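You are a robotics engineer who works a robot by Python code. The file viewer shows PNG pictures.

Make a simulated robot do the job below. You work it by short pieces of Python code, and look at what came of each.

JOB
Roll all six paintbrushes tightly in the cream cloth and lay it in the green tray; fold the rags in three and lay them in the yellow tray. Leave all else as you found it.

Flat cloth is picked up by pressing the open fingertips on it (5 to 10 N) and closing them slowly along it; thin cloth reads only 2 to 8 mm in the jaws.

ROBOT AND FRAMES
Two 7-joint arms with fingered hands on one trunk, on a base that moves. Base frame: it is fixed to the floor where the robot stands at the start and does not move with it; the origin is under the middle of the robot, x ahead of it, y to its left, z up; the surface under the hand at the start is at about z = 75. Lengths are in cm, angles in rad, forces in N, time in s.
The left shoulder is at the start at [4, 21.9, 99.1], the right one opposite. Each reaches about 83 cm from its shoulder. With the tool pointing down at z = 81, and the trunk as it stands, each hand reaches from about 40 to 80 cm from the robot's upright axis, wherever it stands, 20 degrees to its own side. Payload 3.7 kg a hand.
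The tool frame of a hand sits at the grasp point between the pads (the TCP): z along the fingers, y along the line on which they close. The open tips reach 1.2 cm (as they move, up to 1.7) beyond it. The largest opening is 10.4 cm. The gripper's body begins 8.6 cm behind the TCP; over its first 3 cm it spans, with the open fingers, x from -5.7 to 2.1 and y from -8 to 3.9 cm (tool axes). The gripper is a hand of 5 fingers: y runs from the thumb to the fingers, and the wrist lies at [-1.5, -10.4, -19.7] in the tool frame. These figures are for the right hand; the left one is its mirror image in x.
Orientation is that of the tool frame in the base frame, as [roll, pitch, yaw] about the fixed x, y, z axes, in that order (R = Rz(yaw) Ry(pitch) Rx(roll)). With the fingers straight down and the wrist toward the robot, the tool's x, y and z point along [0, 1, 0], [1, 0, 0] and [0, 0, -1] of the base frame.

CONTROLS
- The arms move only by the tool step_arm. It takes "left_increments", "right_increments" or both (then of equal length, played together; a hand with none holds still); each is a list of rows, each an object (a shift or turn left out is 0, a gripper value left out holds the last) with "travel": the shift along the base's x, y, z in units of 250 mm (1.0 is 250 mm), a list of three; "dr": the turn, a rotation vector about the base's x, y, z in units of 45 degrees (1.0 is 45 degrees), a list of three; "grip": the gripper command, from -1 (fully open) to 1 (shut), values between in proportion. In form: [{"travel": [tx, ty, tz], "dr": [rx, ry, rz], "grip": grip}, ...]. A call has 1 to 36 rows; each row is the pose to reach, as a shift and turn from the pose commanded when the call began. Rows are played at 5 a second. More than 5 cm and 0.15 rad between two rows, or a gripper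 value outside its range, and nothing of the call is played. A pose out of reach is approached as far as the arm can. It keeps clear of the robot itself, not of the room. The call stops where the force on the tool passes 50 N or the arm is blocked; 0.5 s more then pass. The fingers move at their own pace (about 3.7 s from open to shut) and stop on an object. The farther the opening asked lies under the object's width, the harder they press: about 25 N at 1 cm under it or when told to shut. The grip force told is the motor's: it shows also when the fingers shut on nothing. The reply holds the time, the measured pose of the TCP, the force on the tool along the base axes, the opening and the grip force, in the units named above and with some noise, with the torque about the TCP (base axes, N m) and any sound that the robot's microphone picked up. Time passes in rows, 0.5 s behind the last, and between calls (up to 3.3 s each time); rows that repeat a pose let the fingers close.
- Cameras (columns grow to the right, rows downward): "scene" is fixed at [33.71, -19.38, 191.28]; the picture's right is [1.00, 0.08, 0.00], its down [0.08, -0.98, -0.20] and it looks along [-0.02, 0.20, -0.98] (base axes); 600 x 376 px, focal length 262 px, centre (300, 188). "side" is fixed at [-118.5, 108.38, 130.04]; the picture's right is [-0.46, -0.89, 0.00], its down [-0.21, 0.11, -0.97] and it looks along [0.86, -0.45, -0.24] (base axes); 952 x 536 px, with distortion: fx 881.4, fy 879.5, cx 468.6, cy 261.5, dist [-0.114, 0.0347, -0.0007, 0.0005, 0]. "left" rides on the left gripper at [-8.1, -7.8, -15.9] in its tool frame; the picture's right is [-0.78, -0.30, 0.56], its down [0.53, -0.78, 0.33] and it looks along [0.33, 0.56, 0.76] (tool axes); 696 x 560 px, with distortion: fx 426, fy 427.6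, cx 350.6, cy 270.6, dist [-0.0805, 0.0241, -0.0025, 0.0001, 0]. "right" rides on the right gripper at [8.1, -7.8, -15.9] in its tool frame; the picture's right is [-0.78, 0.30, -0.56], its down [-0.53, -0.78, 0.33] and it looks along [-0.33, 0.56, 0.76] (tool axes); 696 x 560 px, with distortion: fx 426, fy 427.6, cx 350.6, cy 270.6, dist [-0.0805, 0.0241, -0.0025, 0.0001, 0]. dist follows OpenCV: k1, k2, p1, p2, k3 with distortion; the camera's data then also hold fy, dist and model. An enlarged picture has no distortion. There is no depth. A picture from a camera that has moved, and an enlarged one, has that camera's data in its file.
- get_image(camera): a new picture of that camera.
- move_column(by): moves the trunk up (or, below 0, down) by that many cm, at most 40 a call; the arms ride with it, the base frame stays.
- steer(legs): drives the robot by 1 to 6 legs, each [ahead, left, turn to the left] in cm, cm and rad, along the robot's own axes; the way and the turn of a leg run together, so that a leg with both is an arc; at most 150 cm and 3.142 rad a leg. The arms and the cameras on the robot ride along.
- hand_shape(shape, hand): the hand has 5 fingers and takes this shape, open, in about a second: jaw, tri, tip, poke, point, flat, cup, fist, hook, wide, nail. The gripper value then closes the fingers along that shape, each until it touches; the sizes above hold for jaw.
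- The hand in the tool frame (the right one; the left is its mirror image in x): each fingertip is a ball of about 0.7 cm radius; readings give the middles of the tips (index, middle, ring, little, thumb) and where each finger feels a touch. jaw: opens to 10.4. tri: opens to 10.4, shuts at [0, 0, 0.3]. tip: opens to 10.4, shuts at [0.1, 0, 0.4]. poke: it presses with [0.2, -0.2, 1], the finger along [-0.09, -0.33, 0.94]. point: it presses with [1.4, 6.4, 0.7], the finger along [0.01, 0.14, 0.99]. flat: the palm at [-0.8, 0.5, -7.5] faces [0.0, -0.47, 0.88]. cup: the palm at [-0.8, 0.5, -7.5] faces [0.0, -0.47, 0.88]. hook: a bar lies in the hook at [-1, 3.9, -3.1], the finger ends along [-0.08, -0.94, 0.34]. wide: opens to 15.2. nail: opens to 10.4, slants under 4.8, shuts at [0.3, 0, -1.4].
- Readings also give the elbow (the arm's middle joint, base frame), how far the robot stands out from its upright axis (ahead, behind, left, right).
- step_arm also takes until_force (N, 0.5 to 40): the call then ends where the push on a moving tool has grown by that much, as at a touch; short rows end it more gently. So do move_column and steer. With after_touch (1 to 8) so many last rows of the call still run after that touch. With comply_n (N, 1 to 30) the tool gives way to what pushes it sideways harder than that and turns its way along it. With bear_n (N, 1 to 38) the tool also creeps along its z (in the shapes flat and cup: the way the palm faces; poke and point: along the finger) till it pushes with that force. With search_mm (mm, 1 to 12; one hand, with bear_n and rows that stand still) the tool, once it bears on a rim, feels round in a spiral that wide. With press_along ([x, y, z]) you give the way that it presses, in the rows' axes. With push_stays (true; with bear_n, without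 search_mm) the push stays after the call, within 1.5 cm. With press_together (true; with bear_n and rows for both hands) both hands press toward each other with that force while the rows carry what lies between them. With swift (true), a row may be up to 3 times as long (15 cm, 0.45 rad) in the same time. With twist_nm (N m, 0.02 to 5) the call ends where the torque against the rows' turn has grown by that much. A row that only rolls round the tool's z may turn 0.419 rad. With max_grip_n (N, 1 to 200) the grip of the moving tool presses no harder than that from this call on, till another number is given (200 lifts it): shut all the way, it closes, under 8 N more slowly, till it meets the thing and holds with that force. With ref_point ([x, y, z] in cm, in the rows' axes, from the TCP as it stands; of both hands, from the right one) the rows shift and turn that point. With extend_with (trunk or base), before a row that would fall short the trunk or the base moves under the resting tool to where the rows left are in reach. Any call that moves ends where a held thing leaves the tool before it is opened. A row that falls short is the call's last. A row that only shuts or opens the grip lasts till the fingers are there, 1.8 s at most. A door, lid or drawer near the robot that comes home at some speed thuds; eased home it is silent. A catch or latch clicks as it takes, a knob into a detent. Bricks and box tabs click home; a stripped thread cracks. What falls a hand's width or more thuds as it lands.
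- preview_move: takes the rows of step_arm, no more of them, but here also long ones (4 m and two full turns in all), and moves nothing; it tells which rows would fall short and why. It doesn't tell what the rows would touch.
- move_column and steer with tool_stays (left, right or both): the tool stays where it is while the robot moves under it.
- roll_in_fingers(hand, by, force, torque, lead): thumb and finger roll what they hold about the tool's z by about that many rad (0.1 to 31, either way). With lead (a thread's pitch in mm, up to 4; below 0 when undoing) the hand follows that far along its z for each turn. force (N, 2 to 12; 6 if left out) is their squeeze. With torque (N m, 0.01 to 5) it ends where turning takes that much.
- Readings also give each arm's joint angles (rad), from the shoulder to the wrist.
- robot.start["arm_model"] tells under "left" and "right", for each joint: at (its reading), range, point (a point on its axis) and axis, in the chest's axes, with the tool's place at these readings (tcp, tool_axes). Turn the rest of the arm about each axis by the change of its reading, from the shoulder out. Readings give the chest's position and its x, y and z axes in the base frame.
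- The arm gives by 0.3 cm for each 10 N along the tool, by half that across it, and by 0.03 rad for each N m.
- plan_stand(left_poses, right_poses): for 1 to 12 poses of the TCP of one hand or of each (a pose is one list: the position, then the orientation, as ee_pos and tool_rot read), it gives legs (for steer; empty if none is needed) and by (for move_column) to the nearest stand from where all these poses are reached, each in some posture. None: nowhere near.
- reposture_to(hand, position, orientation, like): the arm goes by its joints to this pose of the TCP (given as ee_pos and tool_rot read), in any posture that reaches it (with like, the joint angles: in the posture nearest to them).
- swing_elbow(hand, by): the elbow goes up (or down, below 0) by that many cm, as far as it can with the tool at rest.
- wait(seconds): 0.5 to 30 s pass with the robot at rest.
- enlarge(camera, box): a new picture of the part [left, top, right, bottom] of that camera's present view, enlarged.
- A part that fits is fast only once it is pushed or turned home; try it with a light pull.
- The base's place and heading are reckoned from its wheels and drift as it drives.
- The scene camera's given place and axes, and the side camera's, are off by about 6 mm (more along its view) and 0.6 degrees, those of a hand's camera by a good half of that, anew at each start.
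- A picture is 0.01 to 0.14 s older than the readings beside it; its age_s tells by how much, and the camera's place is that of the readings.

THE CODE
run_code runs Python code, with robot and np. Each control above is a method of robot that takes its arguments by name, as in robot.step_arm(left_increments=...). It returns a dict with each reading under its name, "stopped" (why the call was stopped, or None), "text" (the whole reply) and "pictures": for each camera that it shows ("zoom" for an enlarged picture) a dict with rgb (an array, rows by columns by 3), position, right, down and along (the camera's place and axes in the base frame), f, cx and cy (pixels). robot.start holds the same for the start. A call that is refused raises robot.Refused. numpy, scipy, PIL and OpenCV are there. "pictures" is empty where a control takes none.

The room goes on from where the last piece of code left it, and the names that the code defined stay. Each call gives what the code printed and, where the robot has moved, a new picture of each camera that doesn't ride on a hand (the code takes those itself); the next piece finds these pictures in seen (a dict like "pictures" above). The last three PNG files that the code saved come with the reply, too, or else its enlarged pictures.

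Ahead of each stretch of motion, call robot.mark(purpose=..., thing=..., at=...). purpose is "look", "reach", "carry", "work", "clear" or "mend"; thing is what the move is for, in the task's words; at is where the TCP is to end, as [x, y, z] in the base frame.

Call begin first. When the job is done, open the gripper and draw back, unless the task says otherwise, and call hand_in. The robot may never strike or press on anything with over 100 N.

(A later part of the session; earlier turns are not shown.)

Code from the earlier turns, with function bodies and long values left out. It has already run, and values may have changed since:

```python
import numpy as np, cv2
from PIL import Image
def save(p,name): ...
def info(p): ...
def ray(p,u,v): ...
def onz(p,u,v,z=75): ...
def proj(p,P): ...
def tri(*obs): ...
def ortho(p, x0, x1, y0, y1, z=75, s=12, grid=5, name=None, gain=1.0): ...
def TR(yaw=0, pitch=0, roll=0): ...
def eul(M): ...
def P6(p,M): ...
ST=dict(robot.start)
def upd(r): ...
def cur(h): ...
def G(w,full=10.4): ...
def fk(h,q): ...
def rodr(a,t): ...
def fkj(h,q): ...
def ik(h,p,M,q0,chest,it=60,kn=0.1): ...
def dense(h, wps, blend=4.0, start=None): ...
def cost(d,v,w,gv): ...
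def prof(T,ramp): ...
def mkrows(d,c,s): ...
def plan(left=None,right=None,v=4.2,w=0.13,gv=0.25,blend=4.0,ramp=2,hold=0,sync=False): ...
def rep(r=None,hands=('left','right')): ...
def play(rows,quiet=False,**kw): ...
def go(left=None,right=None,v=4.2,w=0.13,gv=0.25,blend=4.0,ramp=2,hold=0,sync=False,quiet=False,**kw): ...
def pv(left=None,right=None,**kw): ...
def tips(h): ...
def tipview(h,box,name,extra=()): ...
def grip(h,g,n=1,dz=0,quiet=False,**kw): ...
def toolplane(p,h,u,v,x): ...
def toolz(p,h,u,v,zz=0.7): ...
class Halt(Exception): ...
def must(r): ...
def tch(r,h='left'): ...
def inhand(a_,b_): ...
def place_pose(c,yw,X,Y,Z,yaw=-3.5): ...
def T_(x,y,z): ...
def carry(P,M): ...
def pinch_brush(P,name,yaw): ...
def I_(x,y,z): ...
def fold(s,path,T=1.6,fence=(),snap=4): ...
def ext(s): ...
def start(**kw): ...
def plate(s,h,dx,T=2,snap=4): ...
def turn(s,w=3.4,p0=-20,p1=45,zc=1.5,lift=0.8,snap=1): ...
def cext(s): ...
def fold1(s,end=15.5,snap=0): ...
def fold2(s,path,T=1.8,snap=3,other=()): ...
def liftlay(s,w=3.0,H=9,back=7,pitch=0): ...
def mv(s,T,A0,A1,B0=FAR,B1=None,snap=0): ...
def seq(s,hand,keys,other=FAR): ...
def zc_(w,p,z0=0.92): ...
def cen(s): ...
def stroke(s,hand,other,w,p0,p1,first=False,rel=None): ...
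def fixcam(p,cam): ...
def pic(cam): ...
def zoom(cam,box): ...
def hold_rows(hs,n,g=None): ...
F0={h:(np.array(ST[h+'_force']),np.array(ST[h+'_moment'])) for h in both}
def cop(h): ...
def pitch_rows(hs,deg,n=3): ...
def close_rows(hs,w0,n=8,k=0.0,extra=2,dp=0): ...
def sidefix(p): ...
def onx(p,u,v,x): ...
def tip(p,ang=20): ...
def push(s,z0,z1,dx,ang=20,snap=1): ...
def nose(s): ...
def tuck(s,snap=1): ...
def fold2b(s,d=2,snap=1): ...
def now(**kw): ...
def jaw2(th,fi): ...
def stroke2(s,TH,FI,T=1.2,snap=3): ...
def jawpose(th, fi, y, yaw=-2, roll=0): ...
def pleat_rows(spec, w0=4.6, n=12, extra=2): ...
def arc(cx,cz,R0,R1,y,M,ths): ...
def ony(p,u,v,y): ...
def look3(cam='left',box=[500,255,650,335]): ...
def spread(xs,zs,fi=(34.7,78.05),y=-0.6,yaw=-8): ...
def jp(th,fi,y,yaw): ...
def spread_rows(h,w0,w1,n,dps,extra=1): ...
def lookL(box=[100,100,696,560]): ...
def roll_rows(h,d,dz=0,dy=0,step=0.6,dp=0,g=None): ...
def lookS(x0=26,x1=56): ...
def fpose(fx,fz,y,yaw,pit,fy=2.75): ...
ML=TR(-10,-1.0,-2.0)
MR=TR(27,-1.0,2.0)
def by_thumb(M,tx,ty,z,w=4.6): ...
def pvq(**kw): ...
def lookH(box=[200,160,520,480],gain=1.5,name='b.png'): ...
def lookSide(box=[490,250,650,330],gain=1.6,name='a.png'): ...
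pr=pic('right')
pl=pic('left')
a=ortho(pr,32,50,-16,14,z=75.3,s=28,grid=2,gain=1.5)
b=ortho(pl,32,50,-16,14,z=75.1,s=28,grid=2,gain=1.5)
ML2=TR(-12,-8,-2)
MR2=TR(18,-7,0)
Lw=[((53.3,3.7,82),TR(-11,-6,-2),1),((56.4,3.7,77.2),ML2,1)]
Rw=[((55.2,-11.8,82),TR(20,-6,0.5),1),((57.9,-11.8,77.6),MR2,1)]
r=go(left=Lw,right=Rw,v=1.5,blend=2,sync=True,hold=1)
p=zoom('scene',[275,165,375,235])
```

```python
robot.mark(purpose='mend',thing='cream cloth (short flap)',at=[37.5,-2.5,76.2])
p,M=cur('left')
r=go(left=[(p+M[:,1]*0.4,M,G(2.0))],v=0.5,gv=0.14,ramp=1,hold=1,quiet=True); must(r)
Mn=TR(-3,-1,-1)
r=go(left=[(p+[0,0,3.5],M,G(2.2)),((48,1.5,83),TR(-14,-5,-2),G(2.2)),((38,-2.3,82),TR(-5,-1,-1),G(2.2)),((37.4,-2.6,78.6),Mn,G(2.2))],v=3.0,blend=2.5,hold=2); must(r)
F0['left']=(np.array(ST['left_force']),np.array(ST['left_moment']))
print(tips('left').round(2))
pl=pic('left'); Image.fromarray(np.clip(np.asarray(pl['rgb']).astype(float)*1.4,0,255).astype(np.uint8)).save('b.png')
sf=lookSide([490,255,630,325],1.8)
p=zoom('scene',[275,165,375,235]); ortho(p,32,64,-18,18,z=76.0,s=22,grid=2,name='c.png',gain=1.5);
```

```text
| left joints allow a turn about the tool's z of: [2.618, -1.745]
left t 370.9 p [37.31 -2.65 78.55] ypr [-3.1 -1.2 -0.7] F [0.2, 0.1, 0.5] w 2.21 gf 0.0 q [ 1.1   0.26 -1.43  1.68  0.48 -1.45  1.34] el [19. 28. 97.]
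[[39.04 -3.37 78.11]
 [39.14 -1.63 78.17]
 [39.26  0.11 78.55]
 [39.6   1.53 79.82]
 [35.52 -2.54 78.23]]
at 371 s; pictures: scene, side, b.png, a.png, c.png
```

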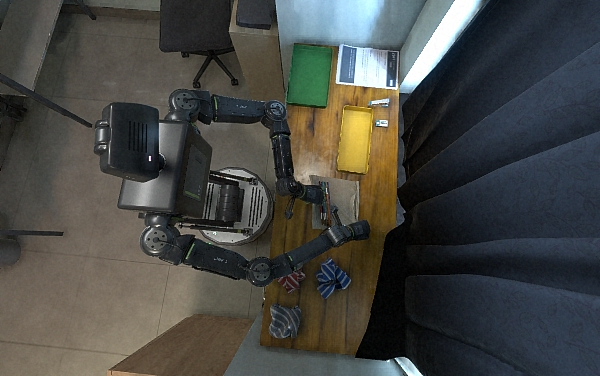

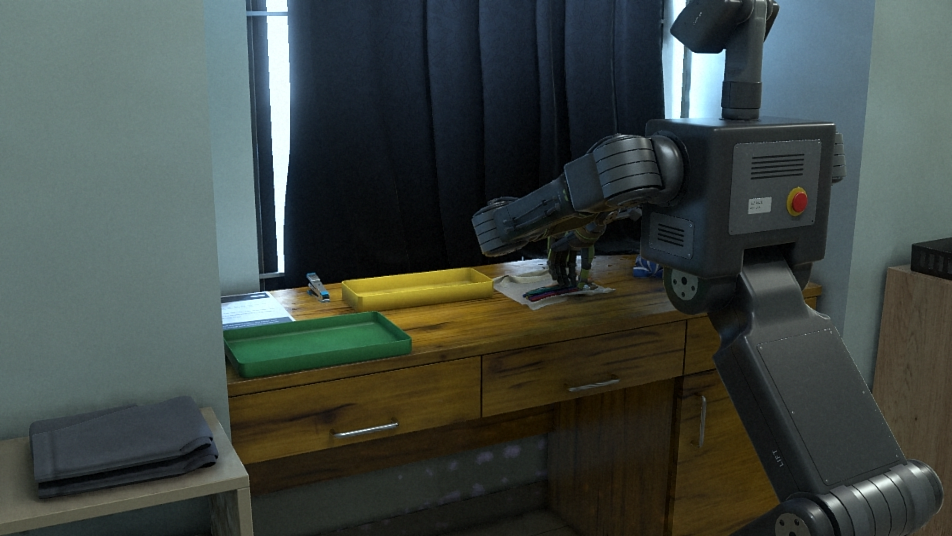

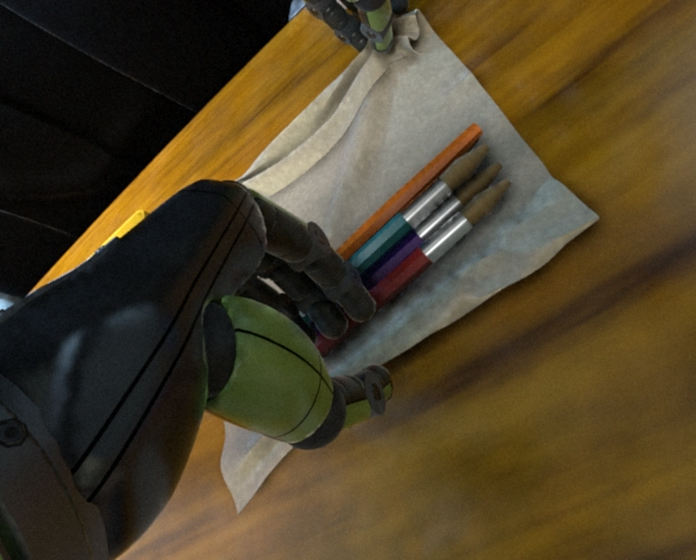

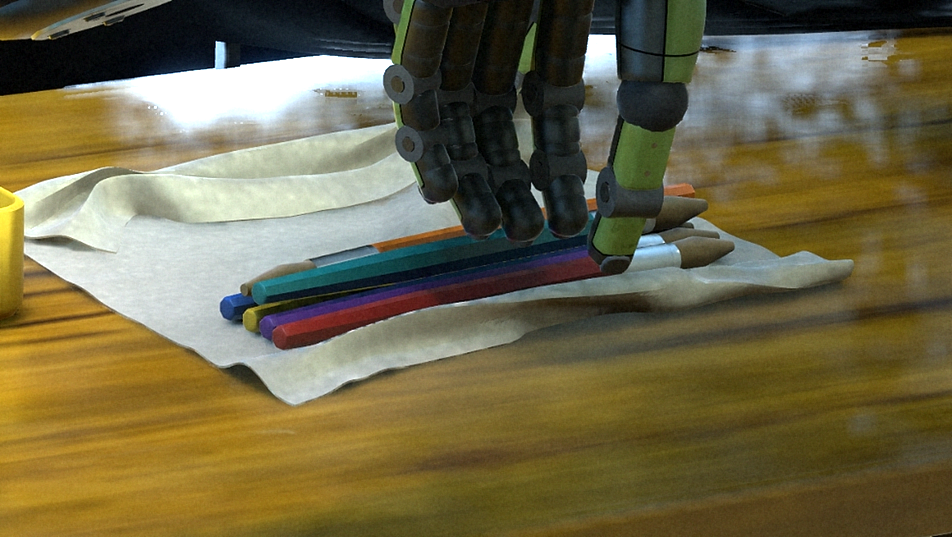

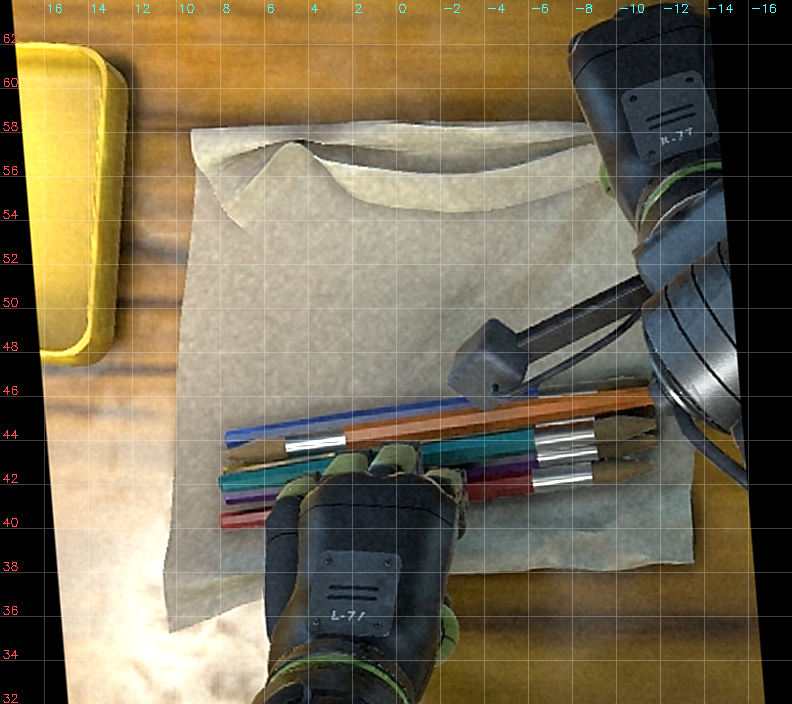

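```python
Mn=TR(-1,0.5,-1)
r=go(left=[((37.25,-2.65,76.25),Mn,G(2.2))],v=0.6,ramp=1,until_force=3,hold=1); print(tips('left').round(2)); tch(r)
r=play(hold_rows(['left'],2),bear_n=4,quiet=True)
r=play(pleat_rows({'left':((0.0,0,0),0.0)},w0=2.2,n=7),bear_n=4,max_grip_n=8); must(r)
r=play(hold_rows(['left'],3,1.0),bear_n=2,max_grip_n=15); tch(r)
pl=zoom('left',[200,160,620,500]); Image.fromarray(np.clip(np.asarray(pl['rgb']).astype(float)*1.5,0,255).astype(np.uint8)).save('b.png')
sf=lookSide([510,265,630,325],1.8)
```

```text
| left joints allow a turn about the tool's z of: [2.443, -1.745]
left t 372.4 p [37.22 -2.61 76.23] ypr [-1.   0.4 -0.8] F [-0.1, -0.1, 0.4] w 2.21 gf 0.0 q [ 1.06  0.24 -1.43  1.62  0.46 -1.44  1.36] el [18. 27. 96.]
[[38.97 -3.27 75.75]
 [39.   -1.53 75.8 ]
 [39.07  0.22 76.18]
 [39.39  1.65 77.44]
 [35.42 -2.56 75.96]]
  tips [[-0.62, 1.76, 0.48], [1.12, 1.76, 0.4], [2.86, 1.8, 0.0], [4.28, 2.09, -1.28], [0.02, -1.8, 0.28]] touch None
  | left joints allow a turn about the tool's z of: [2.443, -1.745]
left t 375.3 p [37.31 -2.65 76.03] ypr [-1.   0.1 -0.7] F [-0.1, -0.3, 4.1] w 0.79 gf 8.0 q [ 1.06  0.24 -1.44  1.62  0.45 -1.43  1.36] el [18. 27. 96.]
  | left joints allow a turn about the tool's z of: [2.443, -1.745]
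left t 376.5 p [37.27 -2.58 76.08] ypr [-1.   0.3 -0.7] F [0.2, 0.3, 1.8] w 0.38 gf 14.5 q [ 1.06  0.24 -1.44  1.62  0.46 -1.44  1.36] el [18. 28. 96.]
  tips [[-0.61, 0.72, 0.31], [1.05, 0.56, 0.35], [2.83, 0.37, -0.03], [4.29, 0.58, -1.23], [0.01, -0.12, -0.03]] touch [None, [1.27, 2.18, 0.19], None, None, None]
at 377 s; pictures: scene, side, b.png, a.png
```

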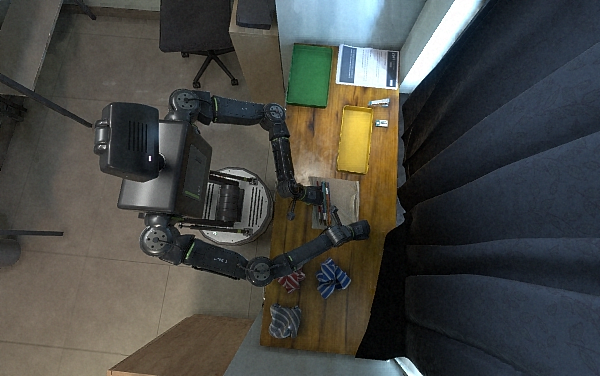

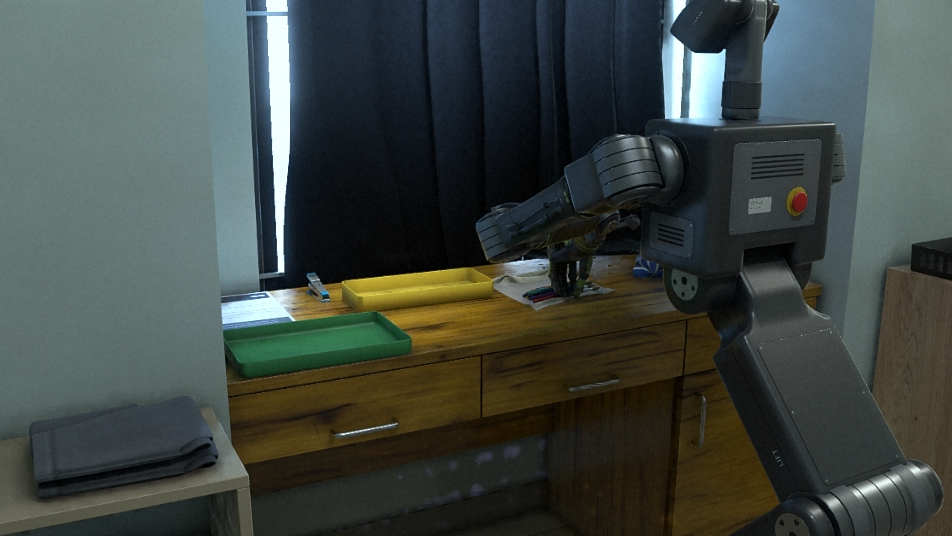

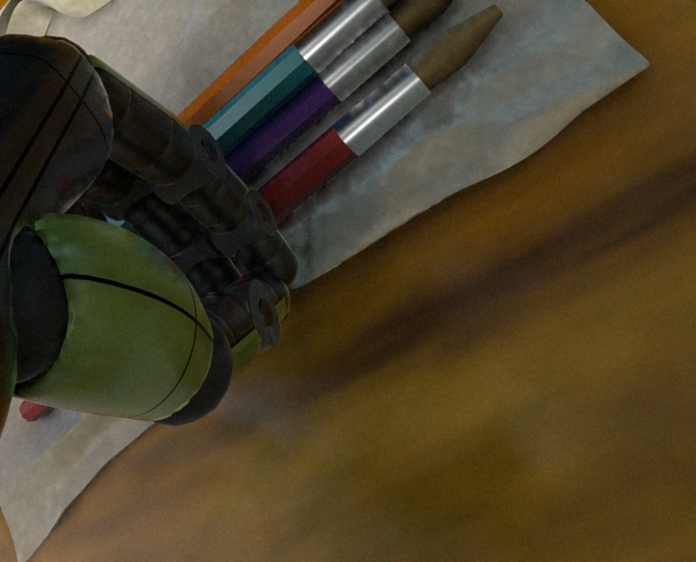

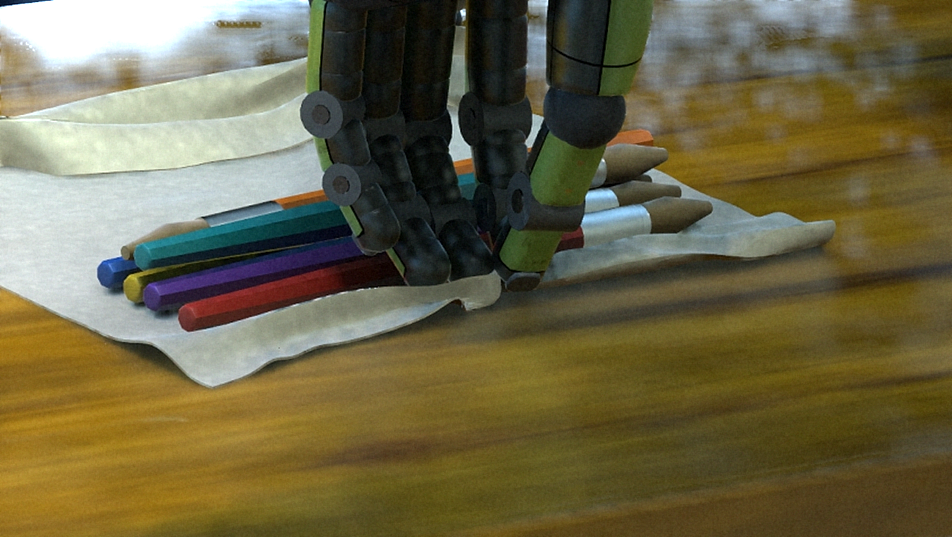

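```python
robot.mark(purpose='mend',thing='cream cloth (short flap)',at=[38.2,-2.6,78.0])
r=go(left=[((37.5,-2.6,77.0),TR(-1,-3,-1),1),((38.1,-2.6,78.0),TR(-1,-8,-1),1)],v=0.4,ramp=1,blend=0.4,hold=2); must(r); tch(r)
pl=zoom('left',[200,160,620,500]); Image.fromarray(np.clip(np.asarray(pl['rgb']).astype(float)*1.5,0,255).astype(np.uint8)).save('b.png')
sf=lookSide([510,265,630,325],1.8)
```

```text
| left joints allow a turn about the tool's z of: [2.967, -2.094]
left t 378.7 p [38.1  -2.63 77.93] ypr [-1.  -7.7 -1.1] F [0.0, -0.3, 0.3] w 0.14 gf 15.4 q [ 1.06  0.26 -1.46  1.7   0.31 -1.45  1.42] el [18. 28. 96.]
  tips [[-0.64, 0.68, 0.47], [1.05, 0.56, 0.35], [2.76, 0.34, 0.0], [4.27, 0.57, -1.17], [0.01, -0.01, -0.05]] touch None
at 379 s; pictures: scene, side, b.png, a.png
```

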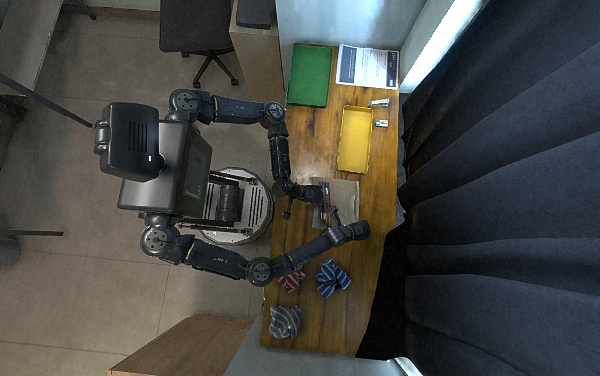

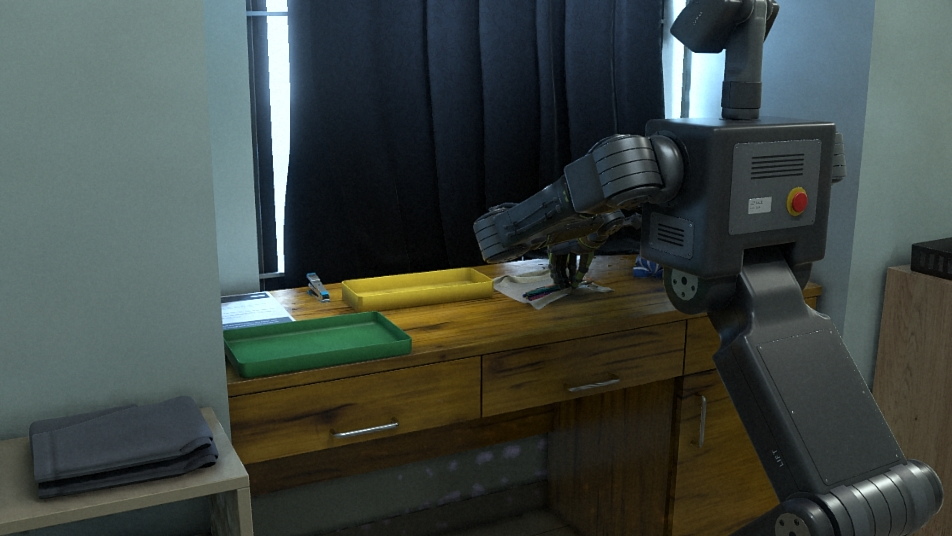

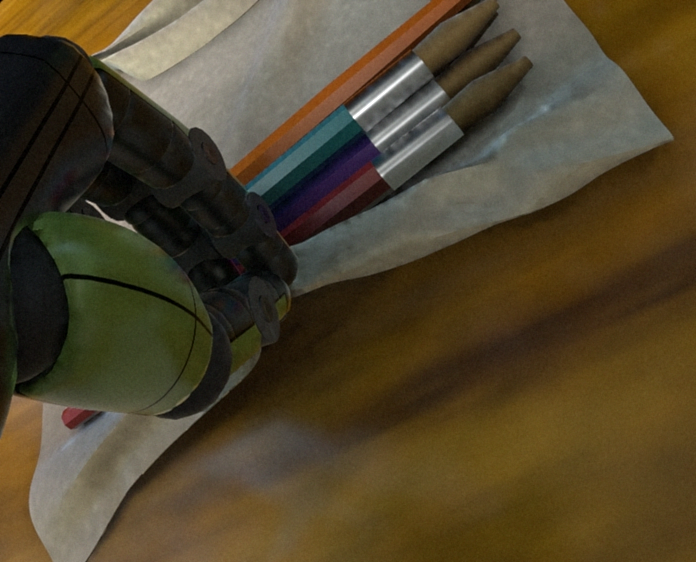

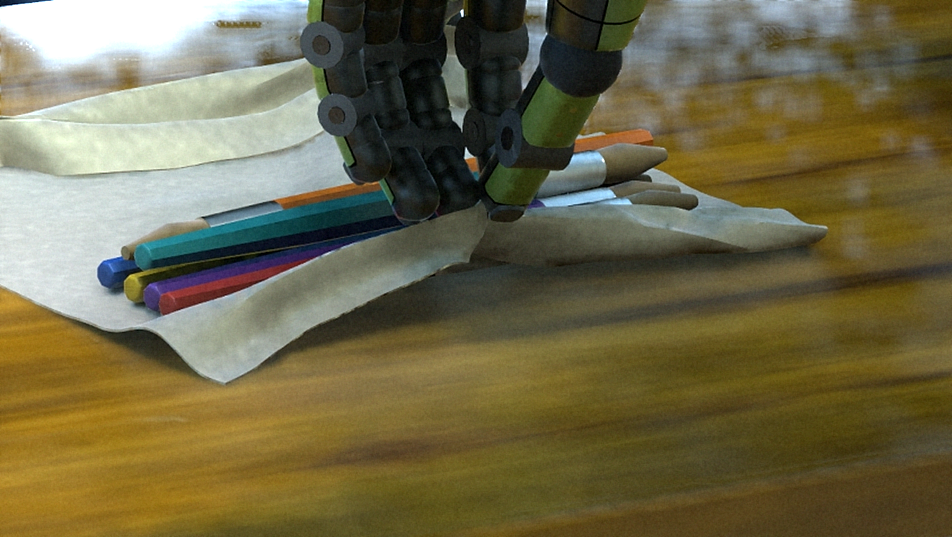

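```python
robot.mark(purpose='work',thing='cream cloth (fold it over the paintbrushes)',at=[45.0,-2.2,79.6])
W=[((39.7,-2.6,79.2),TR(-3,-8,-1),1),((42.3,-2.4,79.8),TR(-8,-5,-1),1),((45.0,-2.2,79.6),TR(-14,0,-2),1)]
print(pvq(left=W+[((47.5,-2,78.7),TR(-19,4,-3),1),((49.3,-1.8,77.3),TR(-22,8,-3),1)]))
r=go(left=W,v=0.7,ramp=1,blend=1,hold=2); must(r)
def lookA():
    pl=zoom('left',[100,60,696,540]); Image.fromarray(np.clip(np.asarray(pl['rgb']).astype(float)*1.5,0,255).astype(np.uint8)).save('b.png')
    lookSide([485,258,625,322],1.8)
    p=zoom('scene',[275,165,375,235]); ortho(p,34,62,-18,18,z=76.3,s=24,grid=2,name='c.png',gain=1.5)
lookA()
```

```text
6 rows: every row is in reach
  | left joints allow a turn about the tool's z of: [1.571, -1.396]
left t 381.6 p [45.01 -2.25 79.65] ypr [-13.9  -0.   -2.3] F [-0.1, -0.2, 0.4] w 0.14 gf 14.6 q [ 1.18  0.25 -1.38  1.37  0.69 -1.15  0.96] el [ 20.  28. 100.]
at 382 s; pictures: scene, side, b.png, a.png, c.png
```

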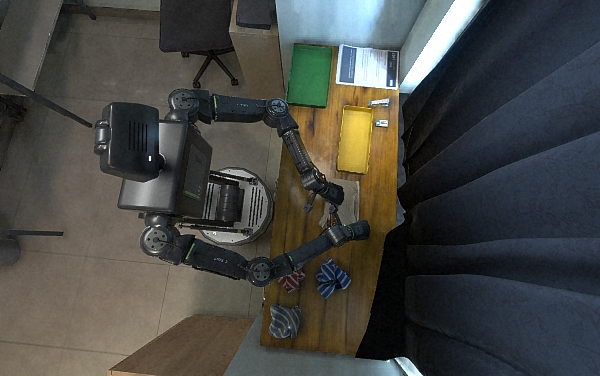

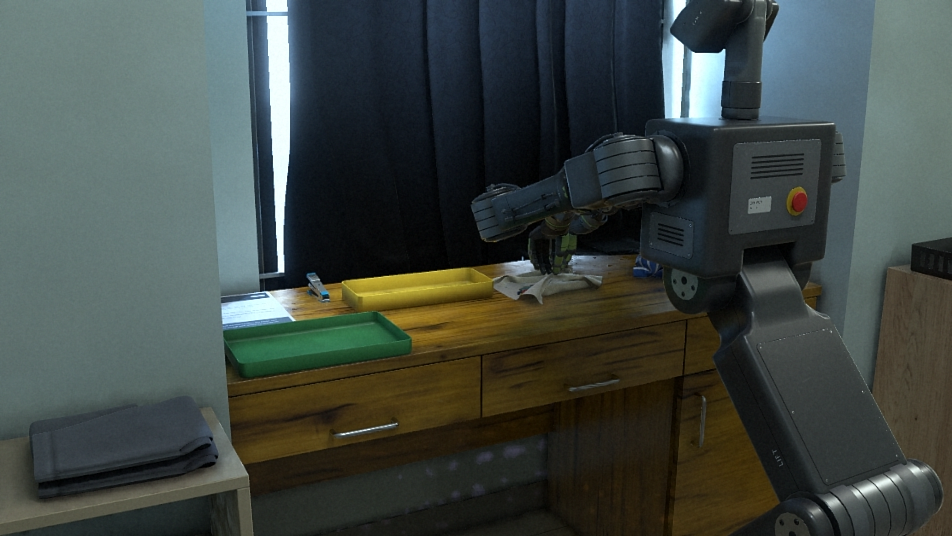

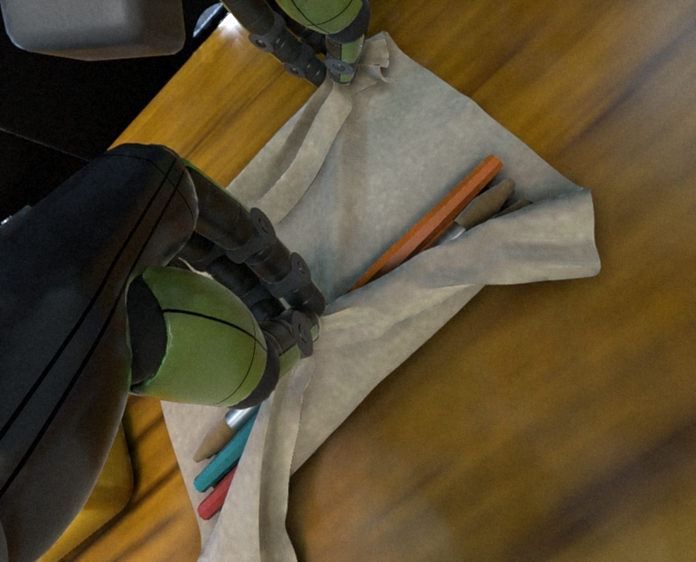

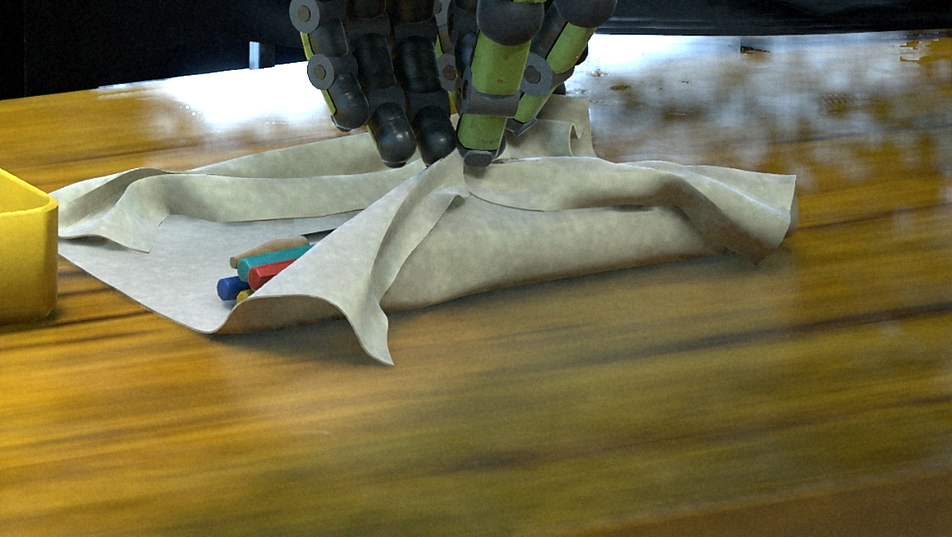

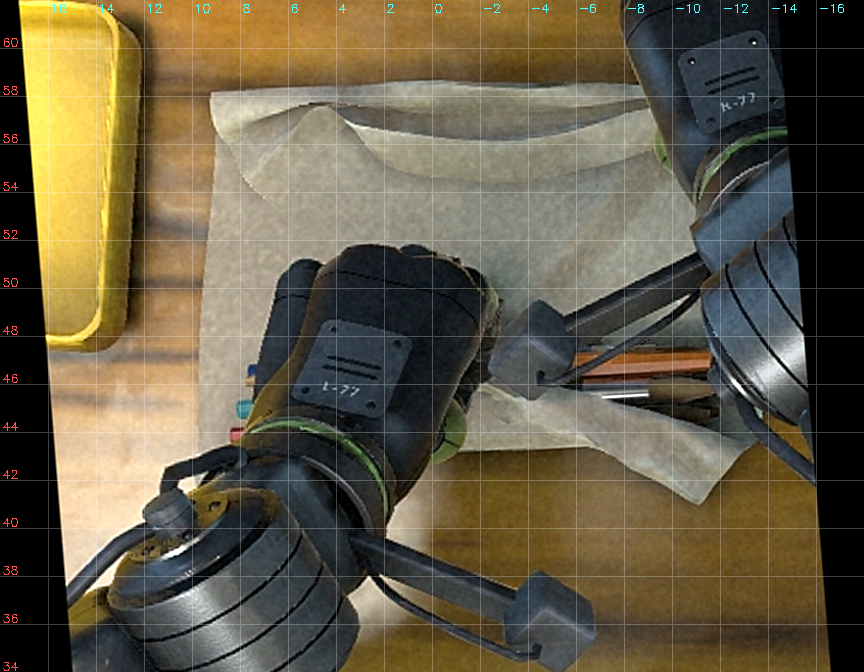

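```python
Mq=TR(-12,2,-2)
r=go(left=[((46.0,-2.2,79.1),TR(-13,1,-2),1),((46.5,-2.2,78.45),Mq,1)],v=0.5,ramp=1,blend=0.5,hold=1,quiet=True); must(r)
p,M=cur('left'); print(p,ST['left_force'])
r=go(left=[(p-M[:,1]*1.4+[0,0,0.35],TR(-12,10,-2),G(3.0))],v=0.3,gv=0.1,w=0.05,ramp=1,hold=2); must(r)
print(tips('left').round(2)); lookA()
```

```text
[46.49 -2.2  78.43] [0.1, -0.1, 0.3]
  | left joints allow a turn about the tool's z of: [1.222, -1.047]
left t 385.1 p [45.18 -1.9  78.83] ypr [-11.6  10.3  -1.8] F [0.1, -0.3, 0.0] w 3.02 gf 0.0 q [ 1.22  0.15 -1.34  1.17  0.86 -1.23  0.84] el [ 21.  25. 101.]
[[47.1  -2.91 78.12]
 [47.44 -1.19 77.93]
 [47.83  0.44 78.37]
 [48.64  1.83 79.43]
 [42.95 -1.41 79.02]]
at 385 s; pictures: scene, side, b.png, a.png, c.png
```

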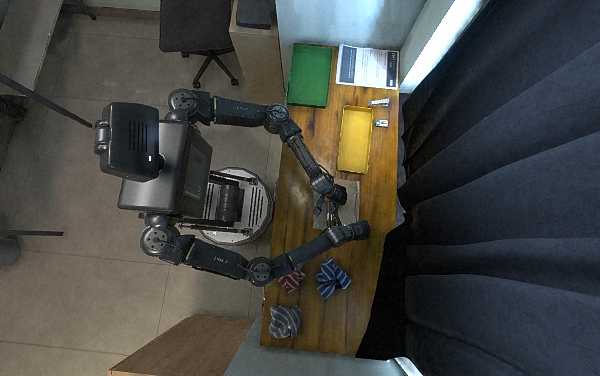

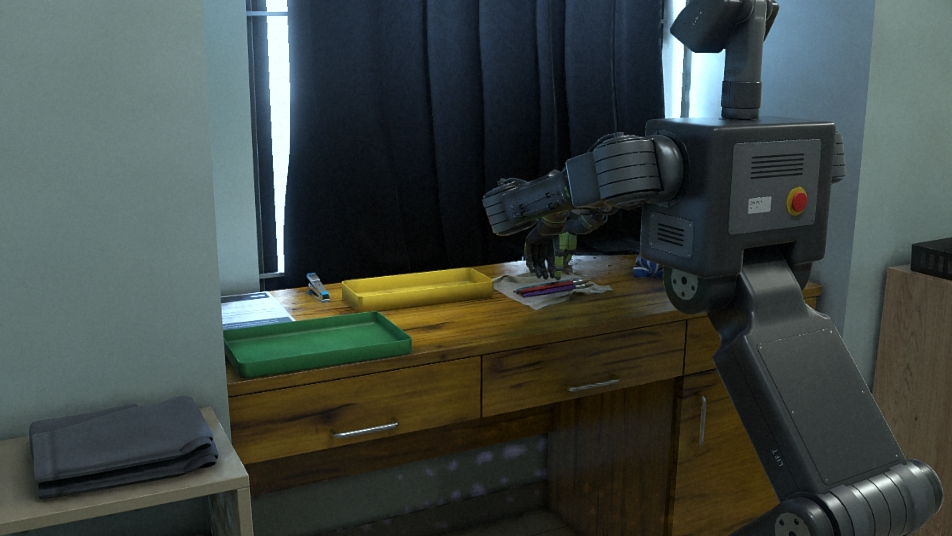

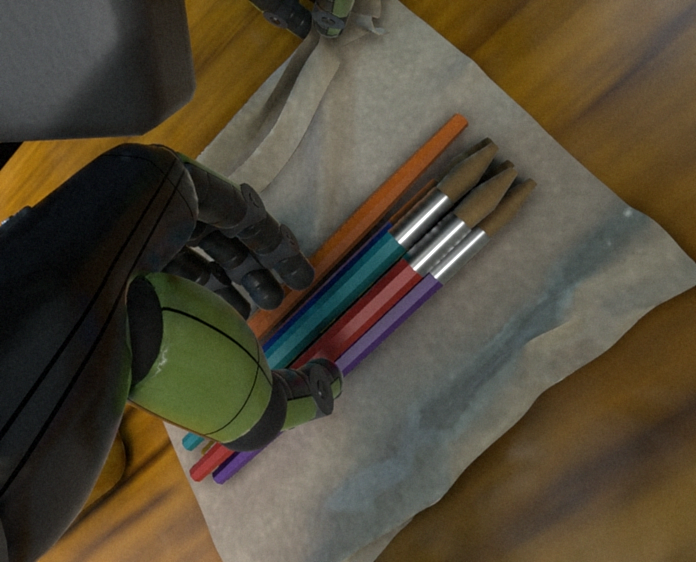

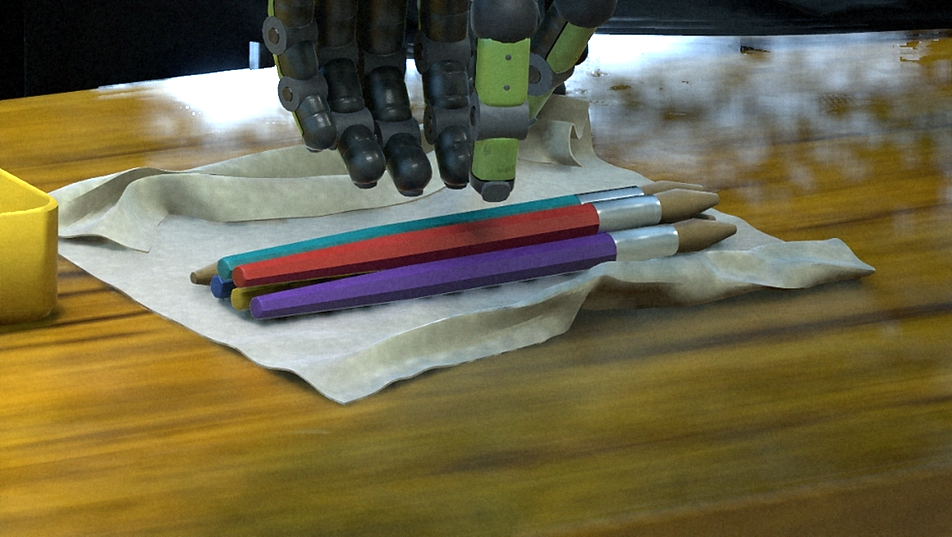

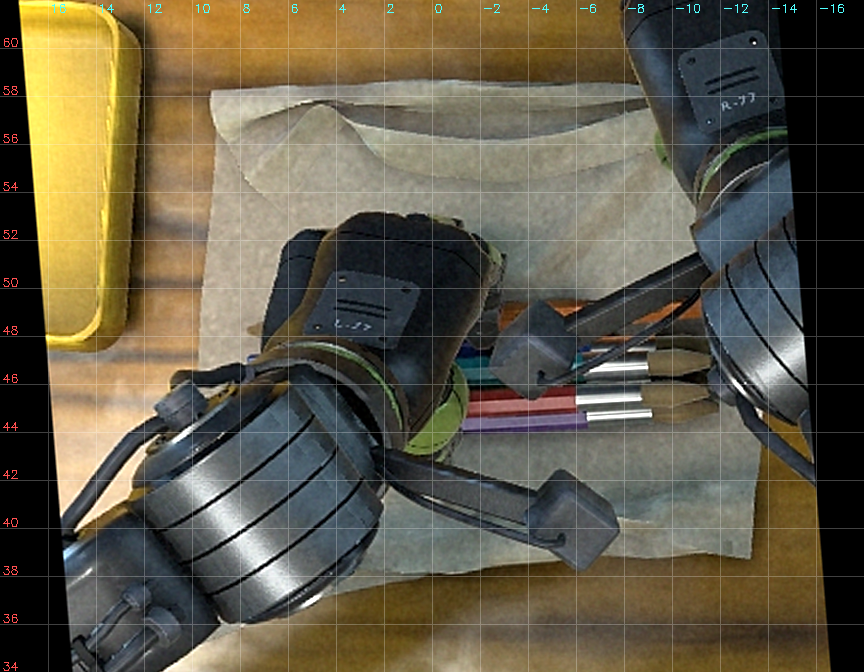

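```python
robot.mark(purpose='mend',thing='cream cloth (short flap)',at=[38.3,4.8,76.1])
p,M=cur('right')
r=go(right=[(p+M[:,1]*0.4,M,G(2.0))],v=0.5,gv=0.14,ramp=1,hold=1,quiet=True); must(r)
ML=TR(-17,0,-2); MR=TR(24,0,2)
Lw=[((44,1.5,81.5),TR(-14,5,-2),G(3.6)),((38.6,4.8,81.5),ML,G(4.0)),((38.0,4.8,78.6),ML,G(4.0))]
Rw=[(p+[-0.5,0,4],M,G(2.6)),((41.5,-10.7,82.5),MR,G(3.6)),((39.8,-10.4,78.9),MR,G(3.6))]
print(pvq(left=Lw,right=Rw,sync=True))
r=go(left=Lw,right=Rw,v=3.0,blend=2.5,hold=2,sync=True); must(r)
for h in('left','right'):
    F0[h]=(np.array(ST[h+'_force']),np.array(ST[h+'_moment'])); print(tips(h).round(2))
pr=pic('right'); pl=pic('left')
a=ortho(pr,32,50,-17,0,z=75.5,s=30,grid=2,gain=1.5); b=ortho(pl,32,50,-4,13,z=75.3,s=30,grid=2,gain=1.5)
Image.fromarray(np.hstack([b,a])).save('b.png'); lookSide([500,262,630,325],1.8);
p=zoom('scene',[275,165,375,235]); ortho(p,34,62,-18,18,z=76.0,s=24,grid=2,name='c.png',gain=1.5);
```

```text
8 rows: every row is in reach
  | left joints allow a turn about the tool's z of: [2.443, -2.793]
  | right joints allow a turn about the tool's z of: [2.967, -0.349]
left t 389.2 p [37.92  4.81 78.59] ypr [-17.2  -0.   -2. ] F [0.2, -0.2, 0.5] w 3.92 gf 0.0 q [ 1.09  0.55 -1.38  1.78  0.65 -1.18  1.01] el [16. 37. 99.]
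right t 389.2 p [ 39.66 -10.43  78.89] ypr [24.   0.1  2. ] F [-0.2, 0.3, 0.0] w 3.53 gf 0.0 q [ 1.38  0.7  -1.72  1.74 -2.26  0.84 -2.23] el [ 16. -41. 106.]
[[40.34  3.43 78.23]
 [40.77  5.12 78.15]
 [41.4   6.65 78.43]
 [41.95  8.12 79.6 ]
 [35.26  5.77 78.26]]
[[ 41.68  -8.86  78.54]
 [ 42.38 -10.34  78.48]
 [ 43.21 -11.94  78.78]
 [ 43.94 -13.24  79.9 ]
 [ 37.31 -11.5   78.64]]
at 389 s; pictures: scene, side, b.png, a.png, c.png
```

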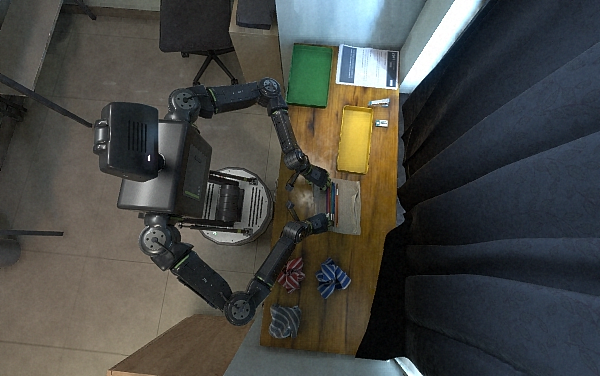

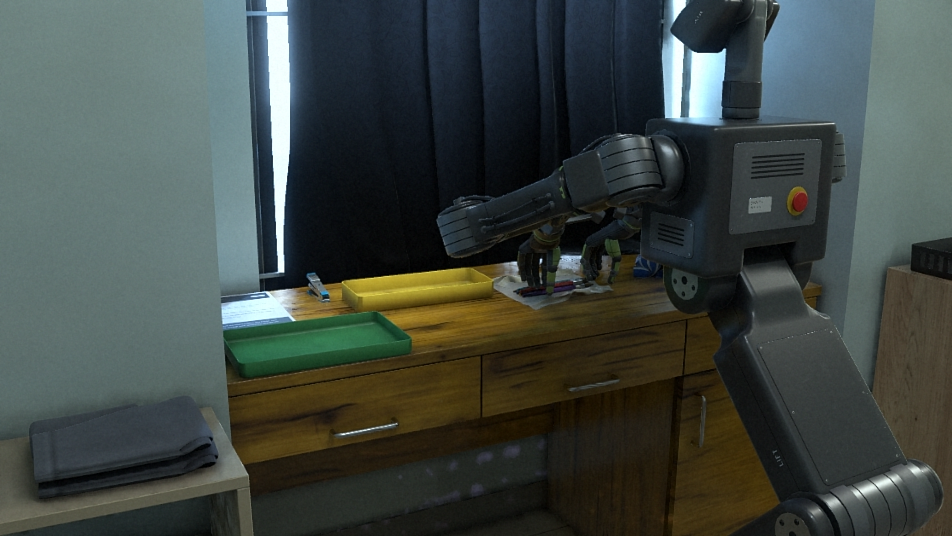

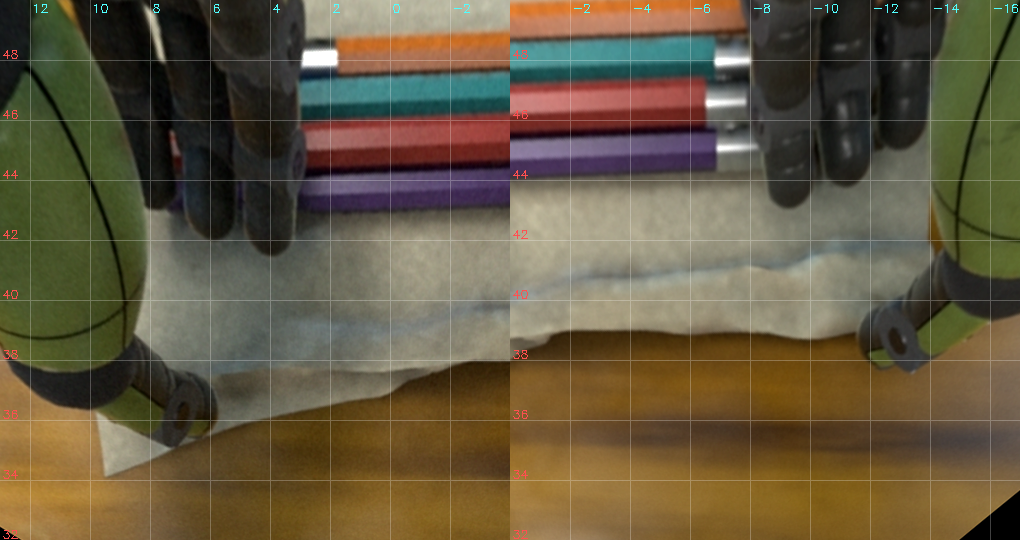

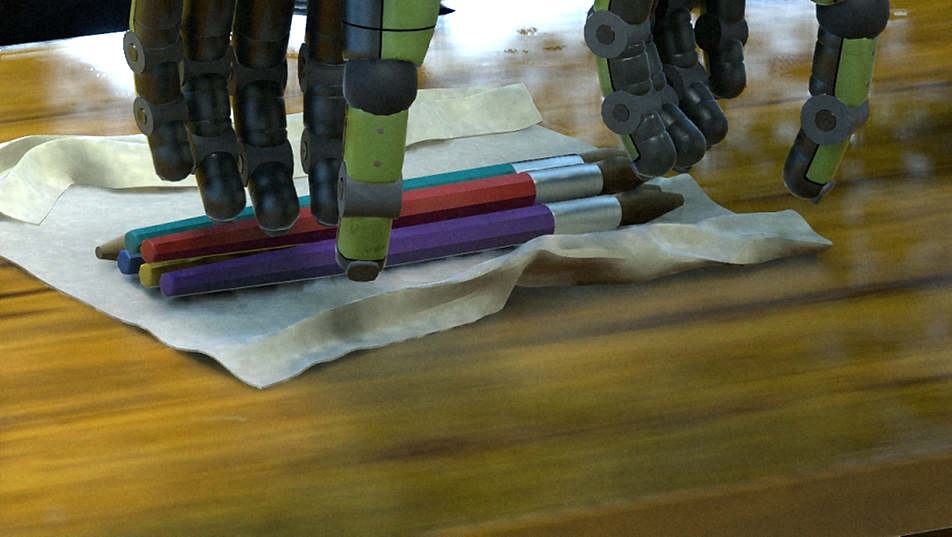

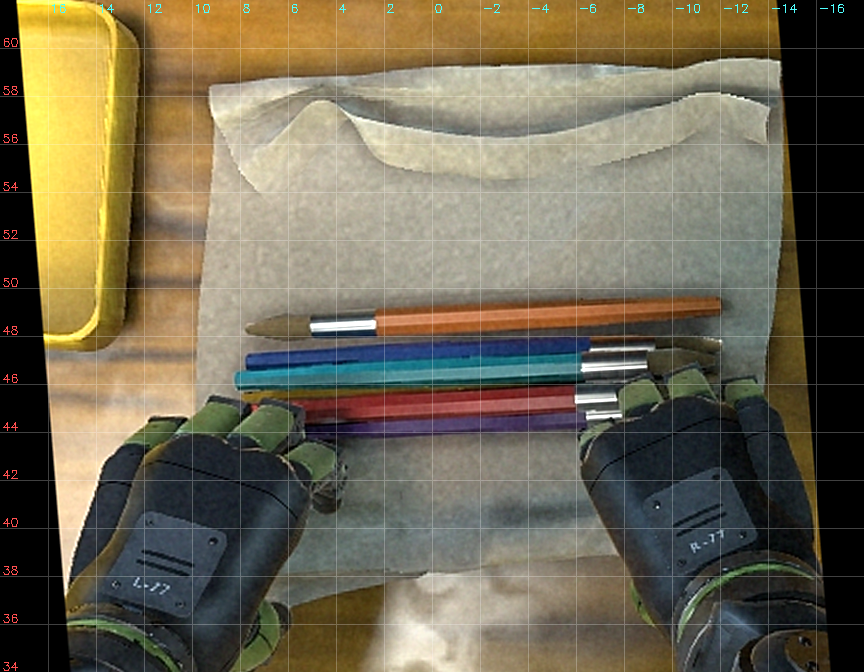

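```python
import inspect
p=zoom('scene',[275,165,375,235]); ortho(p,32,64,-18,18,z=76.0,s=24,grid=2,name='c.png',gain=1.5)
lookH(); lookSide()
rep(); print(tips('left').round(2)); print(tips('right').round(2))
```

```text
left t 389.2 p [37.92  4.81 78.59] ypr [-17.2  -0.   -2. ] F [0.2, -0.2, 0.5] w 3.92 gf 0.0 q [ 1.09  0.55 -1.38  1.78  0.65 -1.18  1.01] el [16. 37. 99.]
right t 389.2 p [ 39.66 -10.43  78.89] ypr [24.   0.1  2. ] F [-0.2, 0.3, 0.0] w 3.53 gf 0.0 q [ 1.38  0.7  -1.72  1.74 -2.26  0.84 -2.23] el [ 16. -41. 106.]
[[40.34  3.43 78.23]
 [40.77  5.12 78.15]
 [41.4   6.65 78.43]
 [41.95  8.12 79.6 ]
 [35.26  5.77 78.26]]
[[ 41.68  -8.86  78.54]
 [ 42.38 -10.34  78.48]
 [ 43.21 -11.94  78.78]
 [ 43.94 -13.24  79.9 ]
 [ 37.31 -11.5   78.64]]
at 389 s; pictures: c.png, b.png, a.png
```

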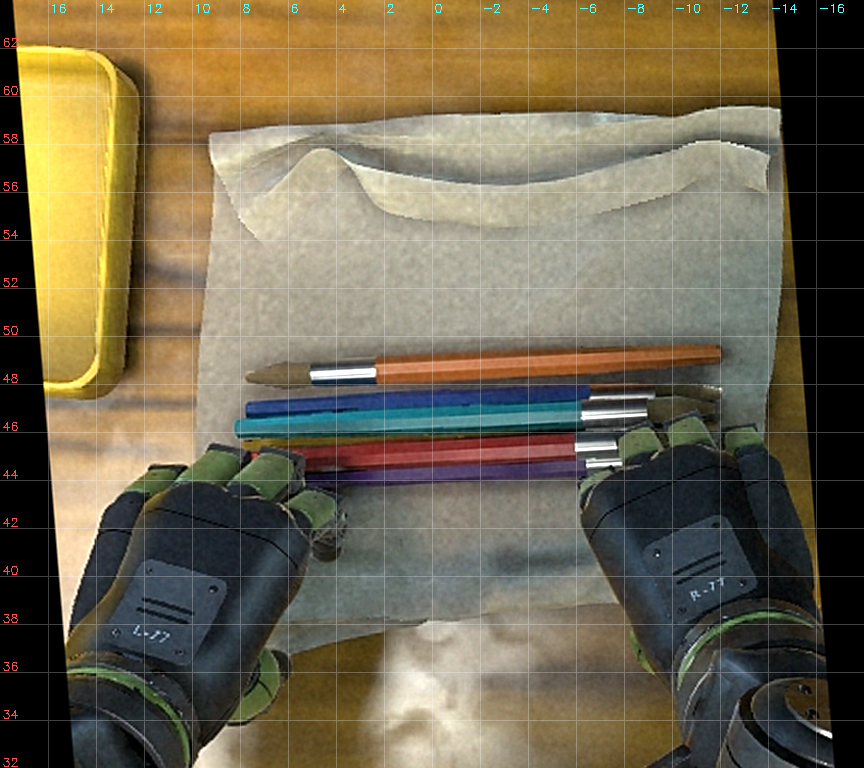

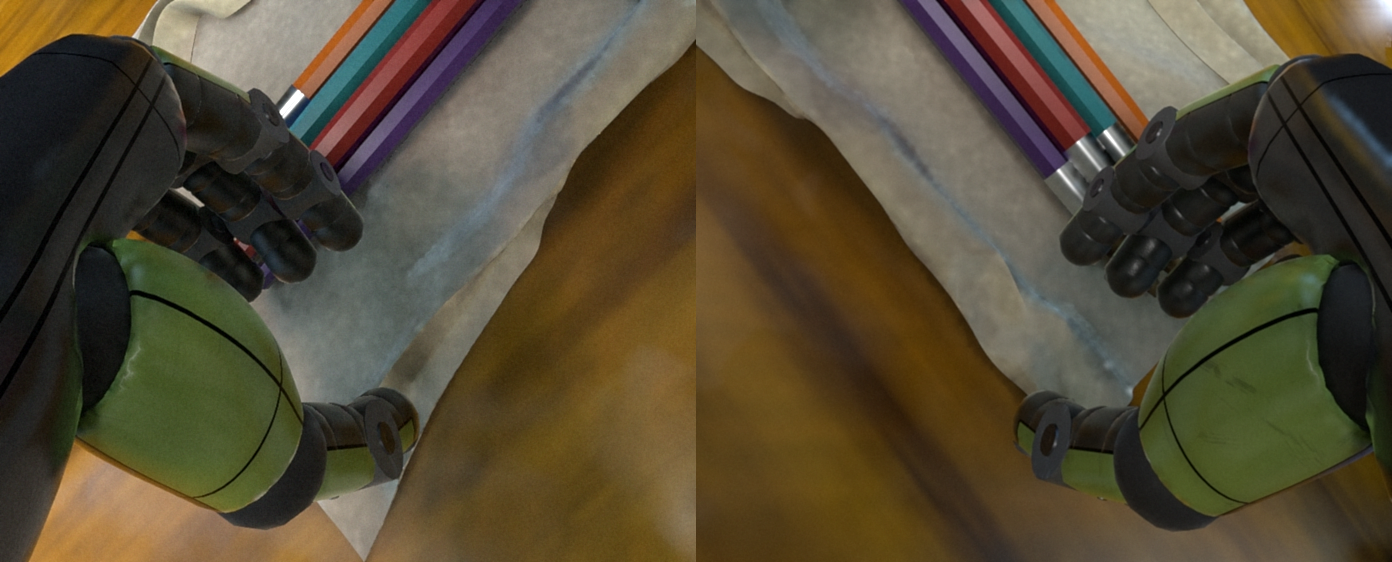

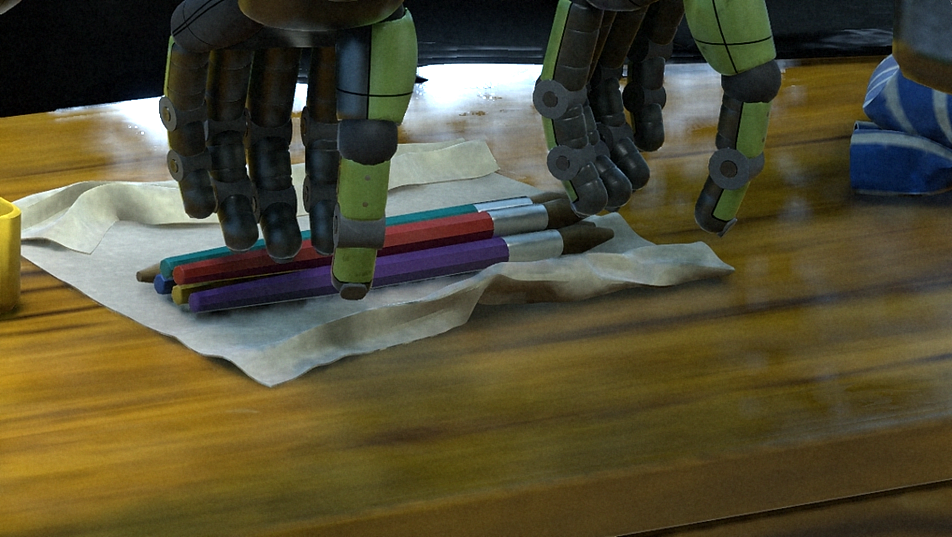

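```python
def orthoH(h,x0,x1,y0,y1,z,s=40,marks=(),gain=1.8):
    p=pic(h); im=ortho(p,x0,x1,y0,y1,z=z,s=s,grid=1,gain=gain)
    for m in marks:
        cv2.circle(im,(int((y1-m[1])*s),int((x1-m[0])*s)),int(0.7*s),(255,0,0),1)
    return im
a=orthoH('left',33,49,-5,11,75.3,marks=tips('left')); b=orthoH('right',33,49,-16,0,75.6,marks=tips('right'))
Image.fromarray(np.hstack([a,b])).save('a.png')
```

```text
at 389 s; pictures: a.png
```

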